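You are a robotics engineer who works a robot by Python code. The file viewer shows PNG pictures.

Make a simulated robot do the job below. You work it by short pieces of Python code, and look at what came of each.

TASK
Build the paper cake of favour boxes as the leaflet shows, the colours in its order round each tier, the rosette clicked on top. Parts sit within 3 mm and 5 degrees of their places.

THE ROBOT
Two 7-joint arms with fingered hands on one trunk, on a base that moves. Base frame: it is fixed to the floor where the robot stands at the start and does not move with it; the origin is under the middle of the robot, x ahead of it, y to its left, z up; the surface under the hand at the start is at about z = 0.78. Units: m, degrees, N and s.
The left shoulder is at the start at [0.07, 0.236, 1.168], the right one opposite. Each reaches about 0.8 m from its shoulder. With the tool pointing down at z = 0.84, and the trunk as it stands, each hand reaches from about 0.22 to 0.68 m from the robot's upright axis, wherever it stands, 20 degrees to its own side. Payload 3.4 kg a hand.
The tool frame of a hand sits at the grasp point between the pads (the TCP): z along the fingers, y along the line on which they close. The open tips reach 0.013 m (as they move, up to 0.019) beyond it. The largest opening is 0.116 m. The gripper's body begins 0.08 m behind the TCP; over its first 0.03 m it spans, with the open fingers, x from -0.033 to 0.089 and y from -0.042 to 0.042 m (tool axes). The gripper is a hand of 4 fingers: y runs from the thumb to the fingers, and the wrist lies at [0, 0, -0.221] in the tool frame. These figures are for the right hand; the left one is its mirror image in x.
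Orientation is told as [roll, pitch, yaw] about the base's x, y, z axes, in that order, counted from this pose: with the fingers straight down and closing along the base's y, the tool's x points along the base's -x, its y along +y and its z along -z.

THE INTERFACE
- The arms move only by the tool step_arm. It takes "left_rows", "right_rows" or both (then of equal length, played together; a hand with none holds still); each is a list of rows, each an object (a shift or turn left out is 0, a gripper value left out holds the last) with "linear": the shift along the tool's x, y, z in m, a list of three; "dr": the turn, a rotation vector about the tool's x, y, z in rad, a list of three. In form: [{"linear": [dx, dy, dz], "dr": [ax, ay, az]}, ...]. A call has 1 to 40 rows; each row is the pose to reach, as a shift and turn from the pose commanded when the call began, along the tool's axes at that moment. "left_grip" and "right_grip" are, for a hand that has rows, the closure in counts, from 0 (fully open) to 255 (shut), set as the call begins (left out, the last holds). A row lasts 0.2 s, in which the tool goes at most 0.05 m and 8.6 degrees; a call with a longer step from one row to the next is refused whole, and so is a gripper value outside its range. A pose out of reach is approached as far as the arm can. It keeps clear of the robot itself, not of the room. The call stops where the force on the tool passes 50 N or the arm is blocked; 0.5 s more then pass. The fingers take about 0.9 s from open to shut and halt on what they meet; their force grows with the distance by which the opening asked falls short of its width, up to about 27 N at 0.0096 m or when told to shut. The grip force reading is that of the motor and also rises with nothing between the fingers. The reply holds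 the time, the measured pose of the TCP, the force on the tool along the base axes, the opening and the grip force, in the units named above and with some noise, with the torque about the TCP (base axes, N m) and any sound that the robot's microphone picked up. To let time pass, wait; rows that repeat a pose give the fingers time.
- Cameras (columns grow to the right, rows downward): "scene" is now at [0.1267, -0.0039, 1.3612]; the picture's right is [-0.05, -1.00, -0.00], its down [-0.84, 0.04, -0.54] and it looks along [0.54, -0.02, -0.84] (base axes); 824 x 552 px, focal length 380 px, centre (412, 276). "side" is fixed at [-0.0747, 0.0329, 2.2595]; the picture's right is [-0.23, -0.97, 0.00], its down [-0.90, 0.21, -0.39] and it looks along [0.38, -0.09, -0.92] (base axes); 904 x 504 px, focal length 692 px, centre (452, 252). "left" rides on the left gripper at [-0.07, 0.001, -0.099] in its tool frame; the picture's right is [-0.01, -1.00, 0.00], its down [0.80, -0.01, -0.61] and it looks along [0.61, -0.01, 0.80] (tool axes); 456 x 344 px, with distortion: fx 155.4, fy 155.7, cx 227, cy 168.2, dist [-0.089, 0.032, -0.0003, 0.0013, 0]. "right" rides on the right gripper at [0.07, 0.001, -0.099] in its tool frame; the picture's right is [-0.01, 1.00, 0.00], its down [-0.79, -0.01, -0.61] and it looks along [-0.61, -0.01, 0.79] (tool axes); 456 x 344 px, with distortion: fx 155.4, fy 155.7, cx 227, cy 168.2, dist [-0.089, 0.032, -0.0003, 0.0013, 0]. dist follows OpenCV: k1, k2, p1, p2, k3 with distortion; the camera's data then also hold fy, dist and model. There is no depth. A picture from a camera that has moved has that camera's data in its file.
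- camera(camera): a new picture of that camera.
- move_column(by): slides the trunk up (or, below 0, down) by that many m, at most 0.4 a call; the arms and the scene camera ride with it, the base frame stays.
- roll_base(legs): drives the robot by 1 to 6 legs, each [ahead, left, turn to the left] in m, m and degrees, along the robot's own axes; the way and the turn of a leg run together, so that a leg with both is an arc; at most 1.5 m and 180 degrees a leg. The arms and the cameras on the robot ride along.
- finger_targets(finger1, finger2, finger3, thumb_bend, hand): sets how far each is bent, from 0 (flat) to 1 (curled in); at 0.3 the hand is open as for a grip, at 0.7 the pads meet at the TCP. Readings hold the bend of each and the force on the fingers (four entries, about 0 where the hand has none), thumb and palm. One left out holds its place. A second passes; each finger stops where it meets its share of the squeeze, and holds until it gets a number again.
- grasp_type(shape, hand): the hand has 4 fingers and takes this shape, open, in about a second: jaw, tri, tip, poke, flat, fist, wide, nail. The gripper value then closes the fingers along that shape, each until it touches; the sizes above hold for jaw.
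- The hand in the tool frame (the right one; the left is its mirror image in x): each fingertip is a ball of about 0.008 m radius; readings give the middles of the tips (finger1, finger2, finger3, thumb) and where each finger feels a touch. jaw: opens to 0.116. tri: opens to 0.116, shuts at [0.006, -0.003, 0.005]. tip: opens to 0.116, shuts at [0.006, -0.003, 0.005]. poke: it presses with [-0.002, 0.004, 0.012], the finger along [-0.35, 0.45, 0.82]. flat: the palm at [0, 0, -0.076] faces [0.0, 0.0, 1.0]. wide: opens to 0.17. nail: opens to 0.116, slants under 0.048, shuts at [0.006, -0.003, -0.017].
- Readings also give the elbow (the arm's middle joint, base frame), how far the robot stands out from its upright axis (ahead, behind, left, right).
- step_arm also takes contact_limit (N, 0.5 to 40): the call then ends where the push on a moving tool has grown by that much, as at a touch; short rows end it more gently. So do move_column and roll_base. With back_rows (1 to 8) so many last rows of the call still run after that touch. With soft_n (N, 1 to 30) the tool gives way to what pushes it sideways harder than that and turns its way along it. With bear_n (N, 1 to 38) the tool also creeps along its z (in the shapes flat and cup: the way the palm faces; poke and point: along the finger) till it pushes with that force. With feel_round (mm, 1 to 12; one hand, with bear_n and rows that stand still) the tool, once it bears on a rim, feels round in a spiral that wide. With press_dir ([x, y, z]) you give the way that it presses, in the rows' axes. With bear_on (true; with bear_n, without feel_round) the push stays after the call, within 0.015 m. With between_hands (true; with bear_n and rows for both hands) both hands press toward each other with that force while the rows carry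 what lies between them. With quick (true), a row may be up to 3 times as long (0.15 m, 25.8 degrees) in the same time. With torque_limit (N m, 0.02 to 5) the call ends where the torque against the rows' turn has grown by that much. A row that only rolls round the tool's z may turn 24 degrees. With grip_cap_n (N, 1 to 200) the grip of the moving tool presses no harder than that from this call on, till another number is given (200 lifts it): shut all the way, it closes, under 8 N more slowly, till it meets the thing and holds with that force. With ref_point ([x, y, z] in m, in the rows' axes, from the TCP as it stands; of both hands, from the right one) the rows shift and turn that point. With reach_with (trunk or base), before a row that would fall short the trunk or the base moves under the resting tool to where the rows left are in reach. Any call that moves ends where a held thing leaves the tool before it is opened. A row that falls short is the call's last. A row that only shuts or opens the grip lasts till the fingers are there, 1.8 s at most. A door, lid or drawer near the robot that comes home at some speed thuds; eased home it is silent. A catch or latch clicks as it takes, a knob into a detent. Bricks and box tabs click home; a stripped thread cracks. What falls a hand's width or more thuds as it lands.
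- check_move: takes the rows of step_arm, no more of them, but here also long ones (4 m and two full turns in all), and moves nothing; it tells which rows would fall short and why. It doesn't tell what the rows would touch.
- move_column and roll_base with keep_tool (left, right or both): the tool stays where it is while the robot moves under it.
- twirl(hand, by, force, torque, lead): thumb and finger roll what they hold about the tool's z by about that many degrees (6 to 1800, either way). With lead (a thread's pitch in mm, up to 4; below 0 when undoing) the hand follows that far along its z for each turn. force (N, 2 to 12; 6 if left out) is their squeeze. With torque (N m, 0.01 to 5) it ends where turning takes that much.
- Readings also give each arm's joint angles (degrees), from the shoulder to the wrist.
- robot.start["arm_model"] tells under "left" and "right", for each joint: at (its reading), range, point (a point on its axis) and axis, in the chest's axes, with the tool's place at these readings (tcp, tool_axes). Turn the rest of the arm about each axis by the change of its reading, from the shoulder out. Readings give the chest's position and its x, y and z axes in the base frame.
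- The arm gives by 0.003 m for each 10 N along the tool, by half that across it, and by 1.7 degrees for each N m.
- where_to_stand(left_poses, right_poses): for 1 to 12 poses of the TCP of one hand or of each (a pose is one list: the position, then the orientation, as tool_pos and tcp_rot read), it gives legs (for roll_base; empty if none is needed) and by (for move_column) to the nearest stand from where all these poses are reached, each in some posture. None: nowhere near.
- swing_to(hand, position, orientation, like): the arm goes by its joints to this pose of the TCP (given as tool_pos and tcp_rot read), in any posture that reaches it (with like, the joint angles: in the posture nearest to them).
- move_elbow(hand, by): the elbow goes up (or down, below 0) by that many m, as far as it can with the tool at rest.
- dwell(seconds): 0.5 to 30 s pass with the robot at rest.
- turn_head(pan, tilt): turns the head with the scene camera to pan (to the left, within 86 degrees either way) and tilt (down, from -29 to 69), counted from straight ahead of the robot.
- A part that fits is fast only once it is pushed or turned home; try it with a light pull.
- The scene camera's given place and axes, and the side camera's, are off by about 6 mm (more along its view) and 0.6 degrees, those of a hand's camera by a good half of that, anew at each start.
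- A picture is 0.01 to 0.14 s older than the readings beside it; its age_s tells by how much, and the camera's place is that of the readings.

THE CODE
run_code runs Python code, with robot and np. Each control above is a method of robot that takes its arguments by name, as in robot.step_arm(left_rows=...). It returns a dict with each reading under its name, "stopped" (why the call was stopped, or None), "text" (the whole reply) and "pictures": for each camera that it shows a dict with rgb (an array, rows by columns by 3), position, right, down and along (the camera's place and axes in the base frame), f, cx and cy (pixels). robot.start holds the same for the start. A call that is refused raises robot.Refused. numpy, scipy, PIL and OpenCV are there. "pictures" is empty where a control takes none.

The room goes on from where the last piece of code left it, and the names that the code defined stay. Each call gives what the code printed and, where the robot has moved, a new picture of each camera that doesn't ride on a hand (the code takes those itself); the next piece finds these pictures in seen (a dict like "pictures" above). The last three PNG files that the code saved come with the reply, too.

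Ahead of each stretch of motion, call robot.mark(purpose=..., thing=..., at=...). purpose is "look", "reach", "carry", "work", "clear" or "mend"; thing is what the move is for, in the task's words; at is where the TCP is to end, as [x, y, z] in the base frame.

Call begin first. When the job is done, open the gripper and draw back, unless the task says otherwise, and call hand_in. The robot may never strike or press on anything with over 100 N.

Request:
begin()

```text
The code runs in /workdir/runs/start0.
t: 0.0
left_tool_pos: [0.5155, 0.1368, 1.0718]
left_tcp_rot: [0.0, 0.0, -0.1]
left_ft_force: [-0.2, 0.3, 0.2]
left_torque: [-0.02, 0.01, 0.04]
left_width: 0.1157
left_finger_force: 0.1
left_shape: jaw
left_bend: [0.3, 0.3, 0.3, 0.3]
left_finger forces: [0.0, 0.0, 0.1, 0.1, 0.0, 0.0]
left_fingertips: [[-0.0184, 0.0661, 0.0047], [0.0195, 0.0653, 0.0048], [0.0187, -0.0668, 0.0047], [-0.0193, -0.0659, 0.0059]]
left_joint angles: [95.9, 30.8, -75.7, 83.2, -86.9, 107.7, -36.5]
left_elbow: [0.3171, 0.354, 1.2042]
right_tool_pos: [0.4003, -0.2128, 1.0886]
right_tcp_rot: [0.0, 0.1, 0.0]
right_ft_force: [-0.3, 0.6, 1.4]
right_torque: [0.01, 0.01, 0.01]
right_width: 0.1158
right_finger_force: 0.0
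right_shape: jaw
right_bend: [0.3, 0.3, 0.3, 0.3]
right_finger forces: [0.1, 0.0, 0.0, 0.0, 0.0, 0.1]
right_fingertips: [[0.0189, 0.0661, 0.0047], [-0.019, 0.0666, 0.0049], [-0.0186, -0.0656, 0.005], [0.0189, -0.0662, 0.0049]]
right_joint angles: [87.9, 54.3, -60.8, 115.5, -78.7, 115.2, 153.4]
right_elbow: [0.2497, -0.441, 1.1754]
trunk travel left (down, up): [-0.675, 0.265]
robot x, y, heading: [0.0022, 0.0034, -0.3]
stands out: [0.611, 0.263, 0.424, 0.517]
chest position: [0.0036, -0.0007, 1.1685]
chest axes: [[1.0, 0.0, -0.003], [0.0, 1.0, 0.0004], [0.003, -0.0004, 1.0]]
head pan, tilt: [-2.7, 57.3]
at 0 s; pictures: scene, side
```

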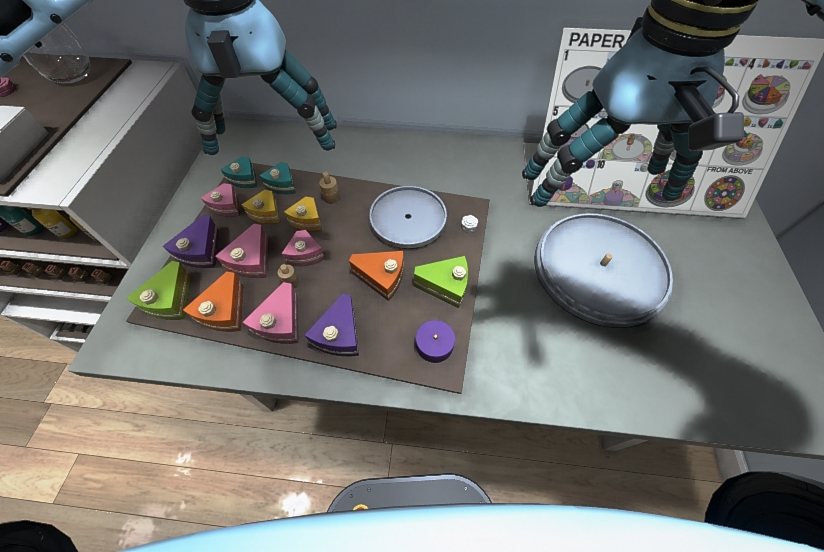

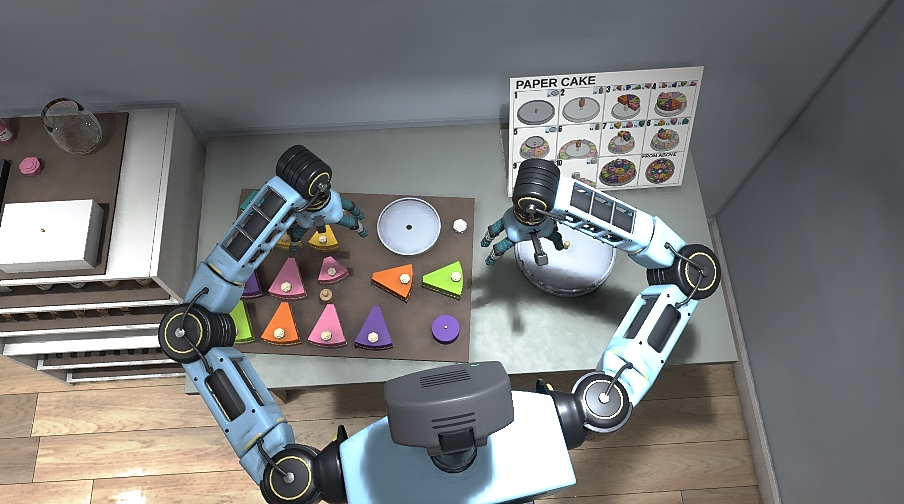

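```python
import numpy as np, cv2, os, json
from PIL import Image
print(os.getcwd())
P=robot.start['pictures']
for k,v in P.items():
    print(k,{a:(b if a!='rgb' else b.shape) for a,b in v.items()})
print([k for k in robot.start.keys()])
print(robot.start['arm_model'])
def save(name,rgb,box=None,s=1):
    im=Image.fromarray(rgb)
    if box: im=im.crop(box)
    if s!=1: im=im.resize((int(im.width*s),int(im.height*s)),Image.LANCZOS)
    im.save(name)
r=robot.camera(camera='right'); PR=r['pictures']['right']
l=robot.camera(camera='left'); PL=l['pictures']['left']
save('a.png',P['side']['rgb'],(495,55,715,205),6)
save('r.png',PR['rgb'],None,2.5)
save('l.png',PL['rgb'],None,2.5)
print({a:b for a,b in PR.items() if a!='rgb'})
```

```text
/workdir/runs/start0
scene {'position': array([ 0.1267, -0.0039,  1.3612]), 'right': array([-4.670e-02, -9.989e-01, -3.000e-04]), 'down': array([-0.8424,  0.0395, -0.5373]), 'along': array([ 0.5368, -0.0249, -0.8434]), 'f': 380.3, 'cx': 412.0, 'cy': 276.0, 'age_s': 0.051, 'rgb': (552, 824, 3)}
right {'position': array([ 0.331 , -0.2135,  1.1866]), 'right': array([8.3e-03, 1.0e+00, 5.0e-04]), 'down': array([ 0.7951, -0.007 ,  0.6064]), 'along': array([ 0.6064, -0.0046, -0.7952]), 'f': 155.4, 'cx': 227.0, 'cy': 168.2, 'fy': 155.7, 'dist': array([-0.089 ,  0.032 , -0.0003,  0.0013,  0.    ]), 'model': 'radial', 'age_s': 0.021, 'rgb': (344, 456, 3)}
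left {'position': array([0.5863, 0.1383, 1.1707]), 'right': array([ 7.2e-03, -1.0e+00,  6.0e-04]), 'down': array([-0.7936, -0.0053,  0.6085]), 'along': array([-0.6084, -0.0048, -0.7936]), 'f': 155.4, 'cx': 227.0, 'cy': 168.2, 'fy': 155.7, 'dist': array([-0.089 ,  0.032 , -0.0003,  0.0013,  0.    ]), 'model': 'radial', 'age_s': 0.029, 'rgb': (344, 456, 3)}
side {'position': array([-0.0747,  0.0329,  2.2595]), 'right': array([-0.2284, -0.9736,  0.    ]), 'down': array([-0.8957,  0.2101, -0.3919]), 'along': array([ 0.3815, -0.0895, -0.92  ]), 'f': 692.4, 'cx': 452.0, 'cy': 252.0, 'age_s': 0.058, 'rgb': (504, 904, 3)}
['stopped', 'text', 't', 'left_tool_pos', 'left_tcp_rot', 'left_ft_force', 'left_torque', 'left_width', 'left_finger_force', 'left_shape', 'left_bend', 'left_finger forces', 'left_fingertips', 'left_joint angles', 'left_elbow', 'right_tool_pos', 'right_tcp_rot', 'right_ft_force', 'right_torque', 'right_width', 'right_finger_force', 'right_shape', 'right_bend', 'right_finger forces', 'right_fingertips', 'right_joint angles', 'right_elbow', 'trunk travel left (down, up)', 'robot x, y, heading', 'stands out', 'chest position', 'chest axes', 'head pan, tilt', 'pictures', 'arm_model']
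{'left': {'at': [95.89, 30.8, -75.68, 83.18, -86.94, 107.7, -36.51], 'range': [[-66.0, 170.0], [-23.0, 147.0], [-147.0, 147.0], [2.0, 144.0], [-164.0, 164.0], [-115.0, 115.0], [-172.0, 172.0]], 'point': [[0.0665, 0.1697, 0.0002], [0.0665, 0.2366, 0.0002], [0.1366, 0.2786, 0.0076], [0.3135, 0.3528, 0.0335], [0.3912, 0.2958, 0.0649], [0.5079, 0.1378, 0.1283], [0.5081, 0.1378, 0.0733]], 'axis': [[0.0, -1.0, 0.0004], [-0.1055, 0.0004, 0.9944], [-0.8542, -0.5121, -0.0904], [0.2282, -0.2128, -0.9501], [-0.5654, 0.7655, -0.3072], [0.8037, 0.595, 0.0036], [-0.0048, 0.0005, 1.0]], 'slides': [False, False, False, False, False, False, False], 'tcp': [0.5089, 0.1377, -0.0931], 'tool_axes': [[-1.0, -0.0002, -0.0048], [-0.0002, 1.0, -0.0005], [0.0048, -0.0005, -1.0]]}, 'right': {'at': [87.86, 54.25, -60.77, 115.5, -78.7, 115.18, 153.41], 'range': [[-66.0, 170.0], [-23.0, 147.0], [-147.0, 147.0], [2.0, 144.0], [-164.0, 164.0], [-115.0, 115.0], [-172.0, 172.0]], 'point': [[0.0665, -0.1687, 0.0004], [0.0665, -0.2356, 0.0004], [0.1144, -0.3022, -0.0012], [0.247, -0.443, 0.0083], [0.3101, -0.379, 0.0549], [0.3932, -0.2119, 0.143], [0.3935, -0.212, 0.088]], 'axis': [[0.0, -1.0, 0.0004], [-0.0343, -0.0004, -0.9994], [0.5839, -0.8116, -0.0197], [-0.3661, -0.2849, 0.8859], [0.4026, 0.8098, 0.4268], [-0.8944, 0.4472, -0.0047], [0.0048, -0.0008, -1.0]], 'slides': [False, False, False, False, False, False, False], 'tcp': [0.3943, -0.2121, -0.0784], 'tool_axes': [[-1.0, -0.0005, -0.0048], [-0.0005, 1.0, -0.0008], [0.0048, -0.0008, -1.0]]}}
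{'position': array([ 0.331 , -0.2135,  1.1866]), 'right': array([8.3e-03, 1.0e+00, 5.0e-04]), 'down': array([ 0.7951, -0.007 ,  0.6064]), 'along': array([ 0.6064, -0.0046, -0.7952]), 'f': 155.4, 'cx': 227.0, 'cy': 168.2, 'fy': 155.7, 'dist': array([-0.089 ,  0.032 , -0.0003,  0.0013,  0.    ]), 'model': 'radial', 'age_s': 0.021}
at 0 s; pictures: a.png, r.png, l.png
```

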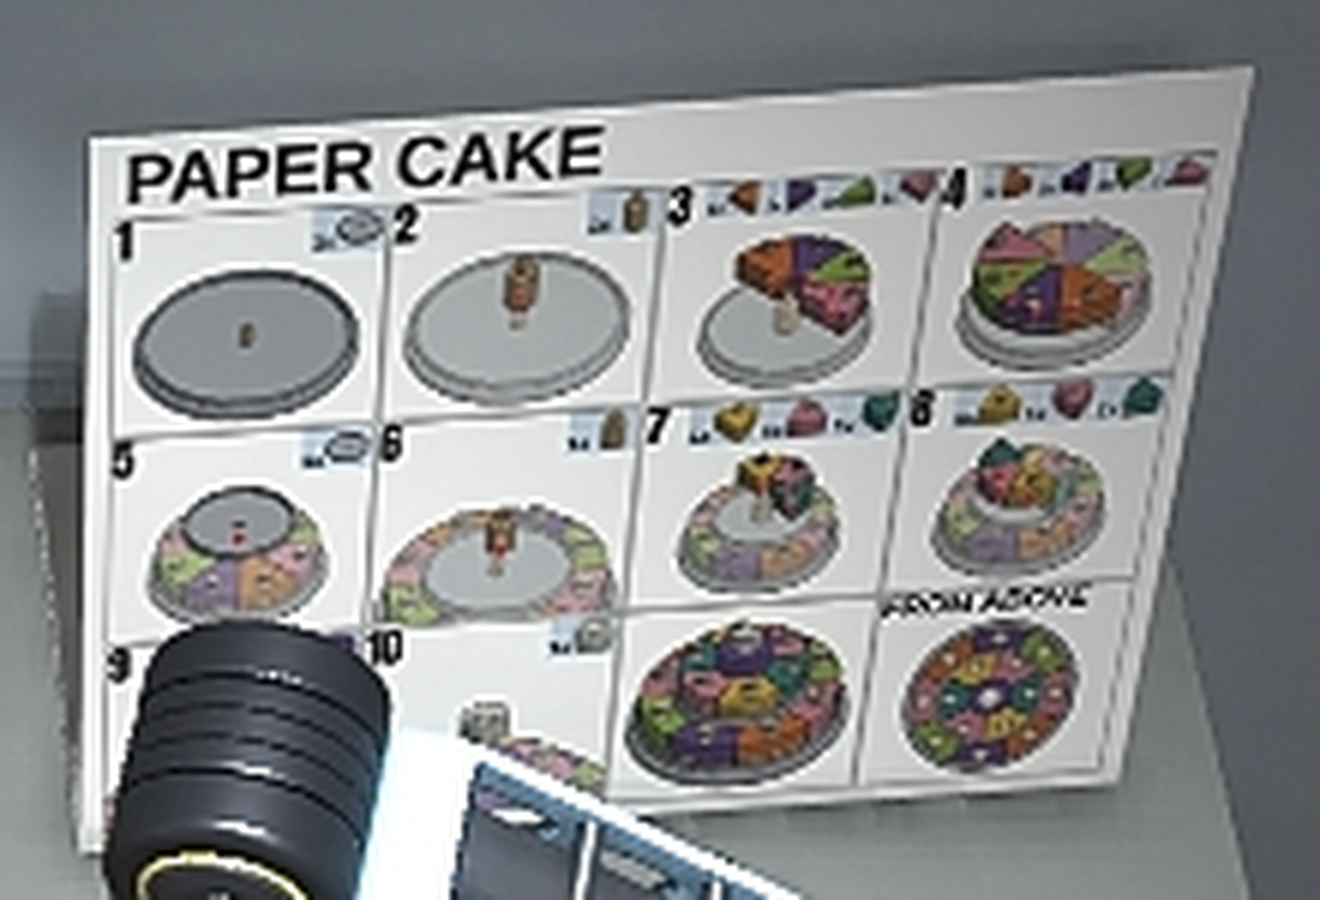

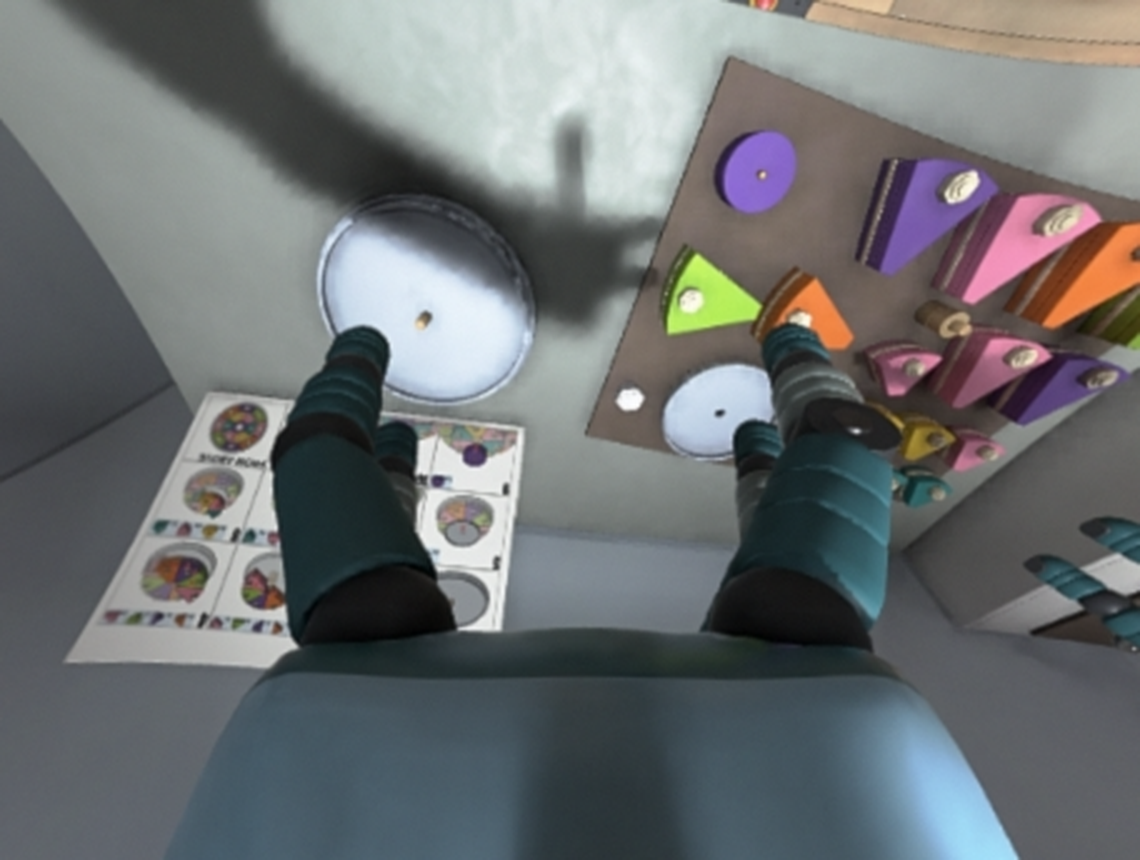

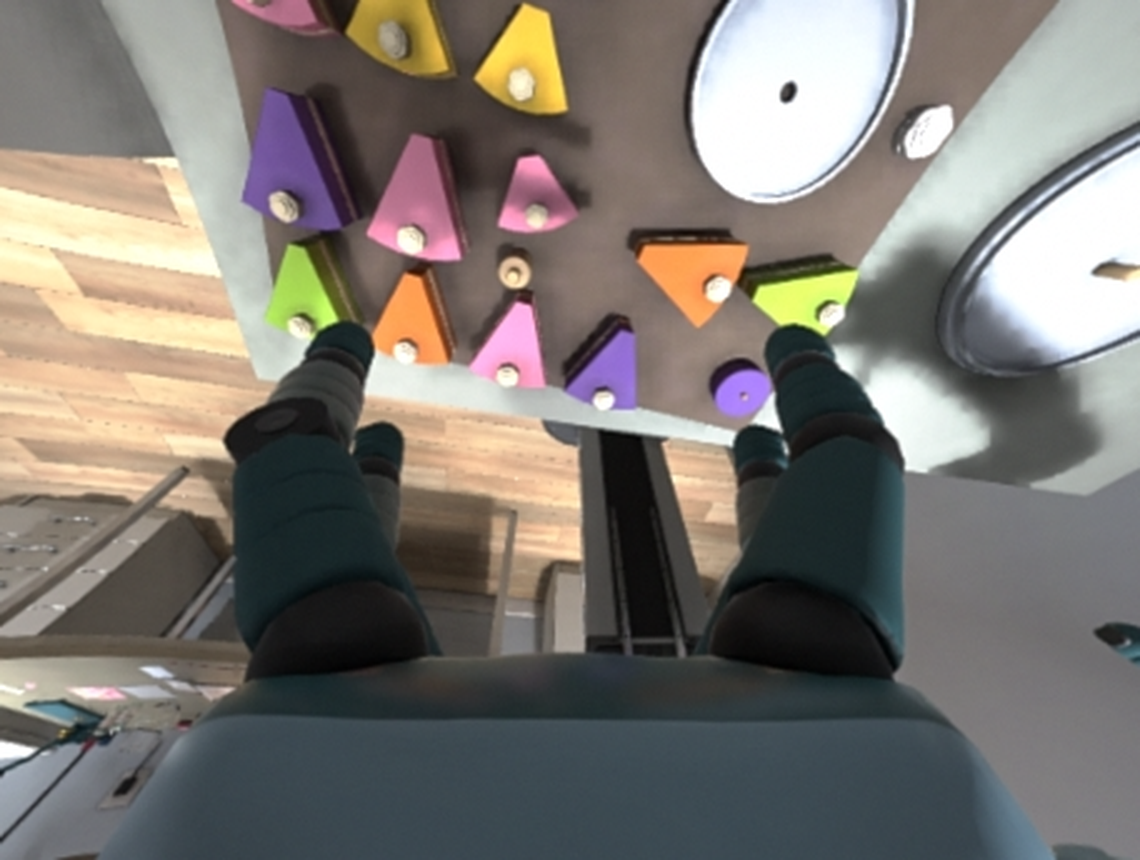

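```python
save('a.png',P['scene']['rgb'],(515,15,824,235),4.5)
save('b.png',P['scene']['rgb'],(115,140,505,400),3.6)
save('c.png',P['side']['rgb'],(220,170,630,370),3.6)
```

```text
at 0 s; pictures: a.png, b.png, c.png
```

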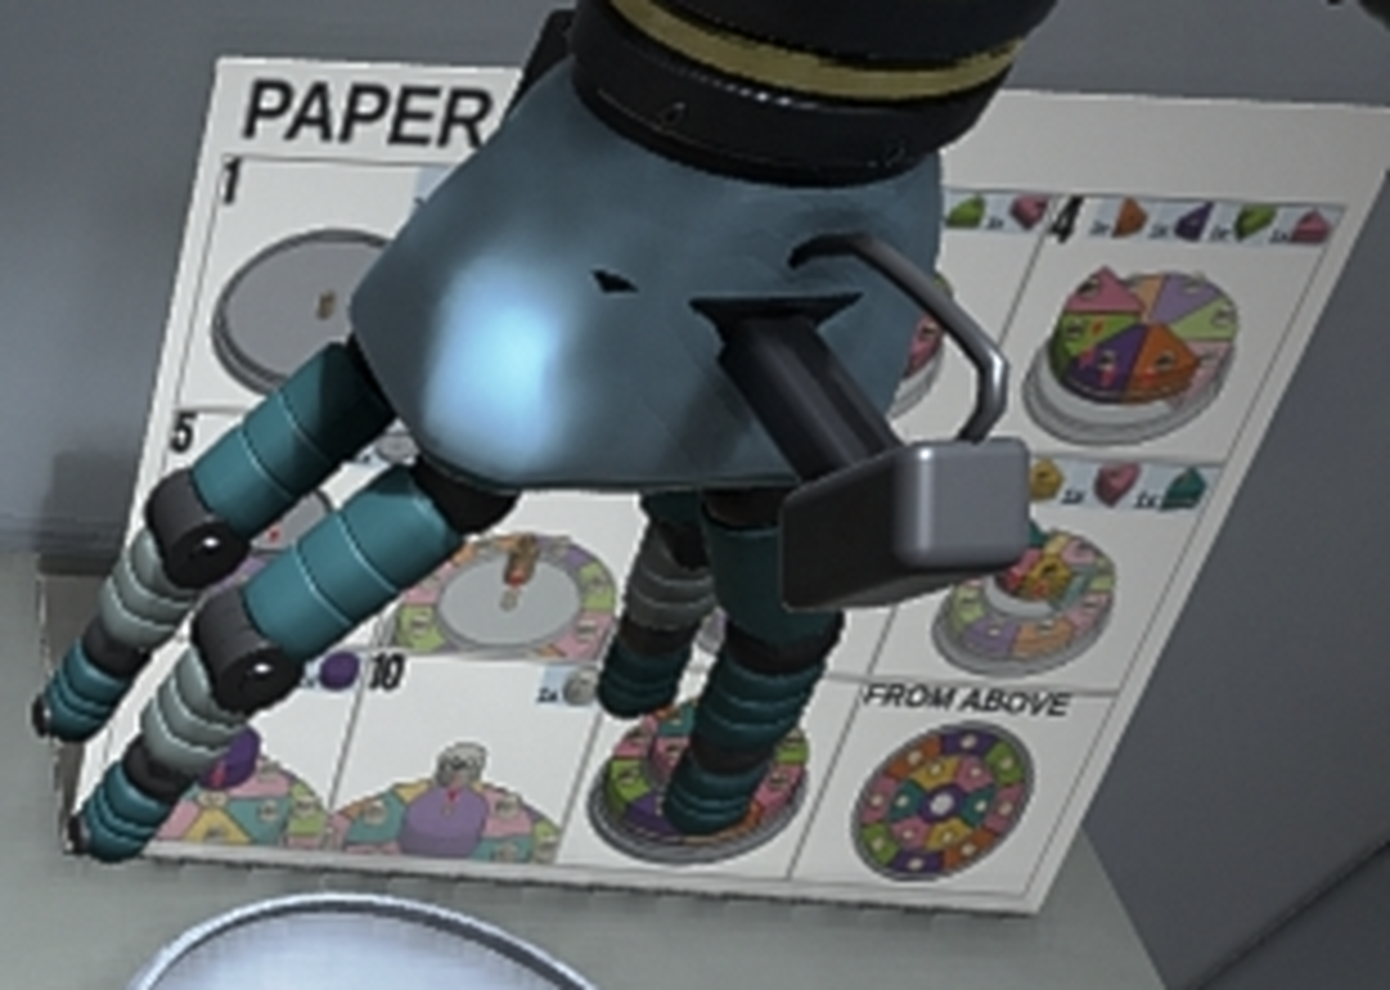

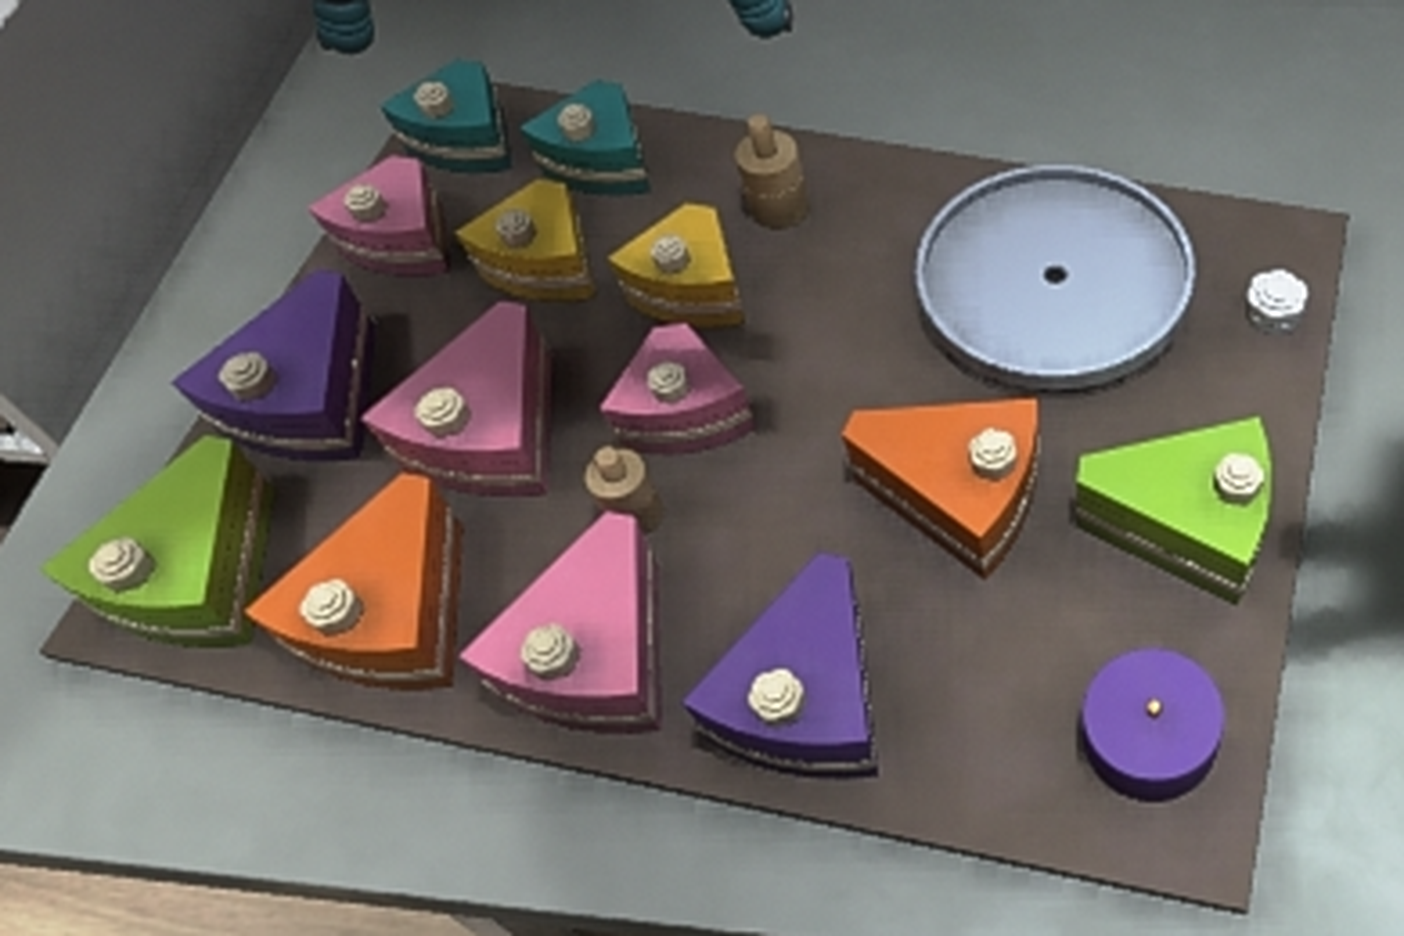

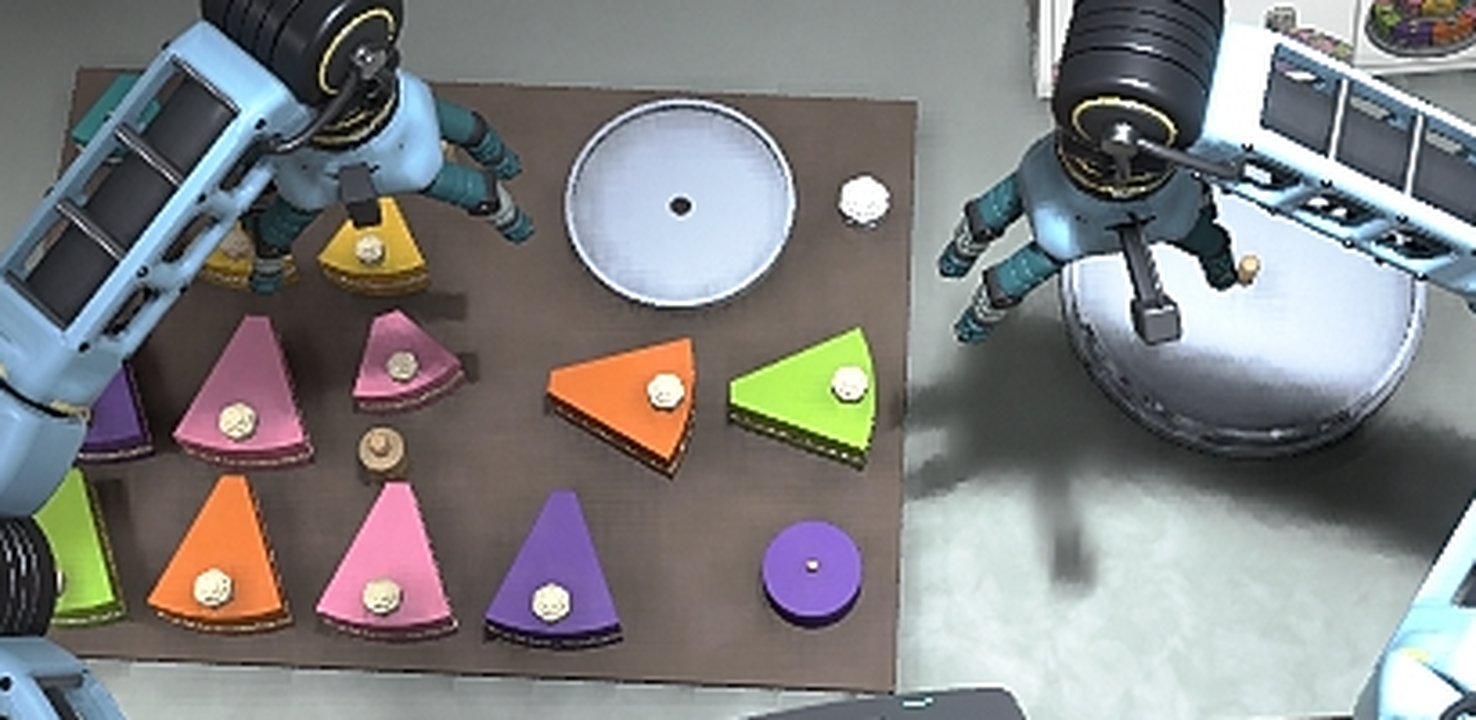

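```python
import time
from scipy.spatial.transform import Rotation as Rot
from scipy.optimize import least_squares
def camR(c): return np.array([c['right'],c['down'],c['along']],float)
def orth(R):
    u,s,vt=np.linalg.svd(R); return u@vt
def proj(c,X):
    X=np.atleast_2d(np.array(X,float)); Y=(X-c['position'])@orth(camR(c)).T
    x=Y[:,0]/Y[:,2]; y=Y[:,1]/Y[:,2]
    if 'dist' in c:
        k1,k2,p1,p2,k3=c['dist']; r2=x*x+y*y; d=1+k1*r2+k2*r2*r2+k3*r2**3
        x,y=x*d+2*p1*x*y+p2*(r2+2*x*x), y*d+p1*(r2+2*y*y)+2*p2*x*y
    return np.stack([c['f']*x+c['cx'],c.get('fy',c['f'])*y+c['cy']],1)
def ray(c,uv):
    uv=np.atleast_2d(np.array(uv,float))
    xd=(uv[:,0]-c['cx'])/c['f']; yd=(uv[:,1]-c['cy'])/c.get('fy',c['f'])
    x,y=xd.copy(),yd.copy()
    if 'dist' in c:
        k1,k2,p1,p2,k3=c['dist']
        for i in range(40):
            r2=x*x+y*y; d=1+k1*r2+k2*r2*r2+k3*r2**3
            x,y=(xd-2*p1*x*y-p2*(r2+2*x*x))/d,(yd-p1*(r2+2*y*y)-2*p2*x*y)/d
    D=np.stack([x,y,np.ones_like(x)],1)@orth(camR(c))
    return D/np.linalg.norm(D,axis=1,keepdims=True)
def onz(c,uv,z):
    D=ray(c,uv); t=(z-c['position'][2])/D[:,2]
    return c['position']+D*t[:,None]
def tri(obs):
    A=np.zeros((3,3));b=np.zeros(3)
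    for c,uv in obs:
        d=ray(c,uv)[0]; M=np.eye(3)-np.outer(d,d); A+=M; b+=M@c['position']
    X=np.linalg.solve(A,b)
    return X,[np.round(proj(c,X)[0]-uv,1) for c,uv in obs]
np.set_printoptions(precision=4,suppress=True,linewidth=160)
S0=P['scene'];D0=P['side'];L0=P['left'];R0=P['right']
def b_(x,y): return np.array([115+x/3.6,140+y/3.6])
def c_(x,y): return np.array([220+x/3.6,170+y/3.6])
def h_(x,y): return np.array([x/2.5,y/2.5])
pts={
'hole':[(S0,b_(1055,274)),(D0,c_(680,206)),(L0,h_(788,92)),(R0,h_(720,412))],
'rosette':[(S0,b_(1277,292)),(D0,c_(864,199)),(L0,h_(928,130)),(R0,h_(629,399))],
'pin':[(S0,b_(1154,706)),(D0,c_(812,565)),(L0,h_(745,397)),(R0,h_(761,174))],
'matNR':[(S0,b_(1246,909)),(D0,c_(894,690)),(R0,h_(729,57))],
'matFR':[(S0,b_(1348,213)),(D0,c_(917,101)),(R0,h_(586,434))],
'kgreenR':[(S0,b_(1240,474)),(D0,c_(850,383)),(L0,h_(833,314)),(R0,h_(690,299))],
'kpurpN':[(S0,b_(775,693)),(D0,c_(551,601)),(L0,h_(603,399)),(R0,h_(962,186))],
'kpinkN':[(S0,b_(547,648)),(D0,c_(382,595)),(L0,h_(507,376)),(R0,h_(1063,219))],
'colN':[(S0,b_(608,455)),(D0,c_(379,440)),(L0,h_(514,275)),(R0,h_(960,327))],
'peg':[(S0,np.array([609,257.])),(D0,c_(1249,264)),(R0,h_(421,323))],
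'greenRcorner':[(S0,b_(1259,417)),(D0,c_(860,328)),(L0,h_(858,269)),(R0,h_(668,334))],
'spink':[(S0,b_(667,378)),(D0,c_(402,365)),(L0,h_(536,215)),(R0,h_(917,369))],
}
for k,o in pts.items(): print(k,*tri(o))
```

```text
hole [ 0.6147 -0.0243  0.8037] [array([2.8, 1.6]), array([-0.7, -0.6]), array([-1.3,  0.6]), array([0.8, 0.8])]
rosette [ 0.5926 -0.1403  0.8069] [array([2.8, 2.1]), array([-1. , -1.2]), array([-1.5,  0.9]), array([0.7, 0.9])]
pin [ 0.3556 -0.0539  0.8253] [array([2.4, 1.4]), array([ 0. , -1.4]), array([-0.9, -0.2]), array([ 1.3, -0.3])]
matNR [ 0.2798 -0.0857  0.7843] [array([0.7, 1.9]), array([-0.4, -1.1]), array([0.2, 0.2])]
matFR [ 0.6583 -0.1905  0.7935] [array([2.6, 2.5]), array([-1.7, -0.2]), array([0.4, 1.2])]
kgreenR [ 0.4573 -0.1006  0.8431] [array([2.7, 1.9]), array([-0.3, -1.4]), array([-1.4,  0.4]), array([0.9, 0.9])]
kpurpN [0.3623 0.1023 0.8419] [array([2.5, 0.8]), array([-0.2, -0.5]), array([-0.8, -0.1]), array([ 1.2, -0. ])]
kpinkN [0.3884 0.1988 0.8408] [array([3. , 0.5]), array([-0.3, -0.2]), array([-1. , -0.1]), array([ 1.7, -0.3])]
colN [0.4858 0.1859 0.8364] [array([3.8, 1.8]), array([-0.3,  0. ]), array([-1.3, -0.1]), array([1.4, 0.9])]
peg [ 0.4827 -0.36    0.83  ] [array([2.1, 2.3]), array([-1.9, -0.9]), array([-0.3,  0.6])]
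greenRcorner [ 0.4952 -0.1145  0.8338] [array([2.3, 1.7]), array([-0.9, -1.3]), array([-0.9,  0.5]), array([0.5, 0.4])]
spink [0.5321 0.1651 0.8359] [array([3. , 0.5]), array([-0.7, -0.3]), array([-1.3,  0.3]), array([0.6, 0.1])]
at 0 s; pictures: none, as the robot has not moved
```

```python
def snap(cam,n=6):
    ims=[];ps=[]
    for i in range(n):
        r=robot.camera(camera=cam); p=r['pictures'][cam]; ims.append(p['rgb'].astype(np.float32)); ps.append((p,r))
    c=dict(ps[0][0])
    for k in ['position','right','down','along']: c[k]=np.mean([p[k] for p,_ in ps],0)
    c['img']=np.mean(ims,0); c['rgb']=np.clip(c['img']+0.5,0,255).astype(np.uint8); c['cam']=cam
    c['noise']=float(np.std(ims,0).mean())
    c['pos_sd']=np.std([p['position'] for p,_ in ps],0)
    c['rd']={k:np.mean([np.array(r[k],float) for _,r in ps],0) for k in ps[0][1] if k.endswith(('tool_pos','tcp_rot','fingertips','joint angles','width')) or k in('chest position','chest axes','robot x, y, heading','head pan, tilt')}
    c['t']=ps[0][1].get('t')
    return c
A0={k:snap(k,8) for k in ['scene','side','left','right']}
for k,c in A0.items(): print(k,c['noise'],c['pos_sd'],c['position'],c['t'],list(c['rd'].keys()))
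r=robot.camera(camera='scene'); print(r['text']); print(r.keys())
kn={'Bgreen1':(118,560),'Borange1':(330,604),'Bpink1':(547,648),'Bpurple1':(775,693),'Bpurple2':(245,372),'Bpink2':(441,409),'Borange2':(993,450),'Bgreen2':(1240,474),
'Spink1':(667,378),'Syellow1':(670,252),'Syellow2':(514,226),'Spink2':(364,200),'Steal1':(575,120),'Steal2':(433,95),'colF':(760,120),'colN':(608,455)}
for k,v in kn.items(): print(k,onz(S0,b_(*v)-[-2.7,-1.2],0.841 if k[0]=='B' else 0.836)[0])
print('table corners',onz(S0,[[70,372],[823,457],[757,198],[230,118]],0.78))
print('table side',onz(D0,[[186,393],[738,362],[207,137],[680,120]],0.78))
```

```text
scene 0.6903831958770752 [0. 0. 0.] [ 0.1267 -0.0039  1.3612] None []
side 0.6924979090690613 [0. 0. 0.] [-0.0747  0.0329  2.2595] None []
left 5.87468147277832 [0. 0. 0.] [0.5863 0.1383 1.1707] None []
right 4.2216291427612305 [0. 0. 0.] [ 0.331  -0.2135  1.1866] None []
taken
dict_keys(['stopped', 'text', 'taken', 'pictures'])
Bgreen1 [0.4385 0.3921 0.841 ]
Borange1 [0.4123 0.2947 0.841 ]
Bpink1 [0.3871 0.199  0.841 ]
Bpurple1 [0.3622 0.1022 0.841 ]
Bpurple2 [0.5398 0.3648 0.841 ]
Bpink2 [0.5135 0.2674 0.841 ]
Borange2 [0.4784 0.0103 0.841 ]
Bgreen2 [ 0.46   -0.1012  0.841 ]
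Spink1 [0.5306 0.1655 0.836 ]
Syellow1 [0.6113 0.1726 0.836 ]
Syellow2 [0.6331 0.2551 0.836 ]
Spink2 [0.6553 0.3368 0.836 ]
Steal1 [0.7105 0.2348 0.836 ]
Steal2 [0.7343 0.3165 0.836 ]
colF [0.7058 0.1335 0.836 ]
colN [0.4873 0.1879 0.836 ]
table corners [[ 0.3441  0.5207  0.78  ]
 [ 0.1718 -0.5778  0.78  ]
 [ 0.6554 -0.7482  0.78  ]
 [ 0.9789  0.4055  0.78  ]]
table side [[ 0.3498  0.5172  0.78  ]
 [ 0.1435 -0.6573  0.78  ]
 [ 0.9828  0.4138  0.78  ]
 [ 0.7603 -0.755   0.78  ]]
at 0 s; pictures: none, as the robot has not moved
```

```python
def crop(c,box,s):
    im=Image.fromarray(c['rgb']).crop(box); return im.resize((int(im.width*s),int(im.height*s)),Image.BICUBIC)
def sheet(name,ims,cols=None):
    cols=cols or len(ims); rows=(len(ims)+cols-1)//cols
    w=max(i.width for i in ims);h=max(i.height for i in ims)
    S=Image.new('RGB',(w*cols,h*rows))
    for n,i in enumerate(ims): S.paste(i,((n%cols)*w,(n//cols)*h))
    S.save(name)
s=A0['scene'];d=A0['side'];l=A0['left'];r_=A0['right']
sheet('a.png',[crop(s,(305,165,350,210),10),crop(s,(265,250,310,295),10),crop(s,(447,200,492,245),10),crop(r_,(355,105,400,150),10),crop(l,(183,88,228,133),10),crop(s,(412,318,457,363),10)],3)
sheet('b.png',[crop(s,(525,200,685,335),5),crop(r_,(120,65,220,170),6.5)],2)
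sheet('c.png',[crop(s,(340,175,490,315),5),crop(l,(240,0,390,140),5)],2)
```

```text
at 0 s; pictures: a.png, b.png, c.png
```

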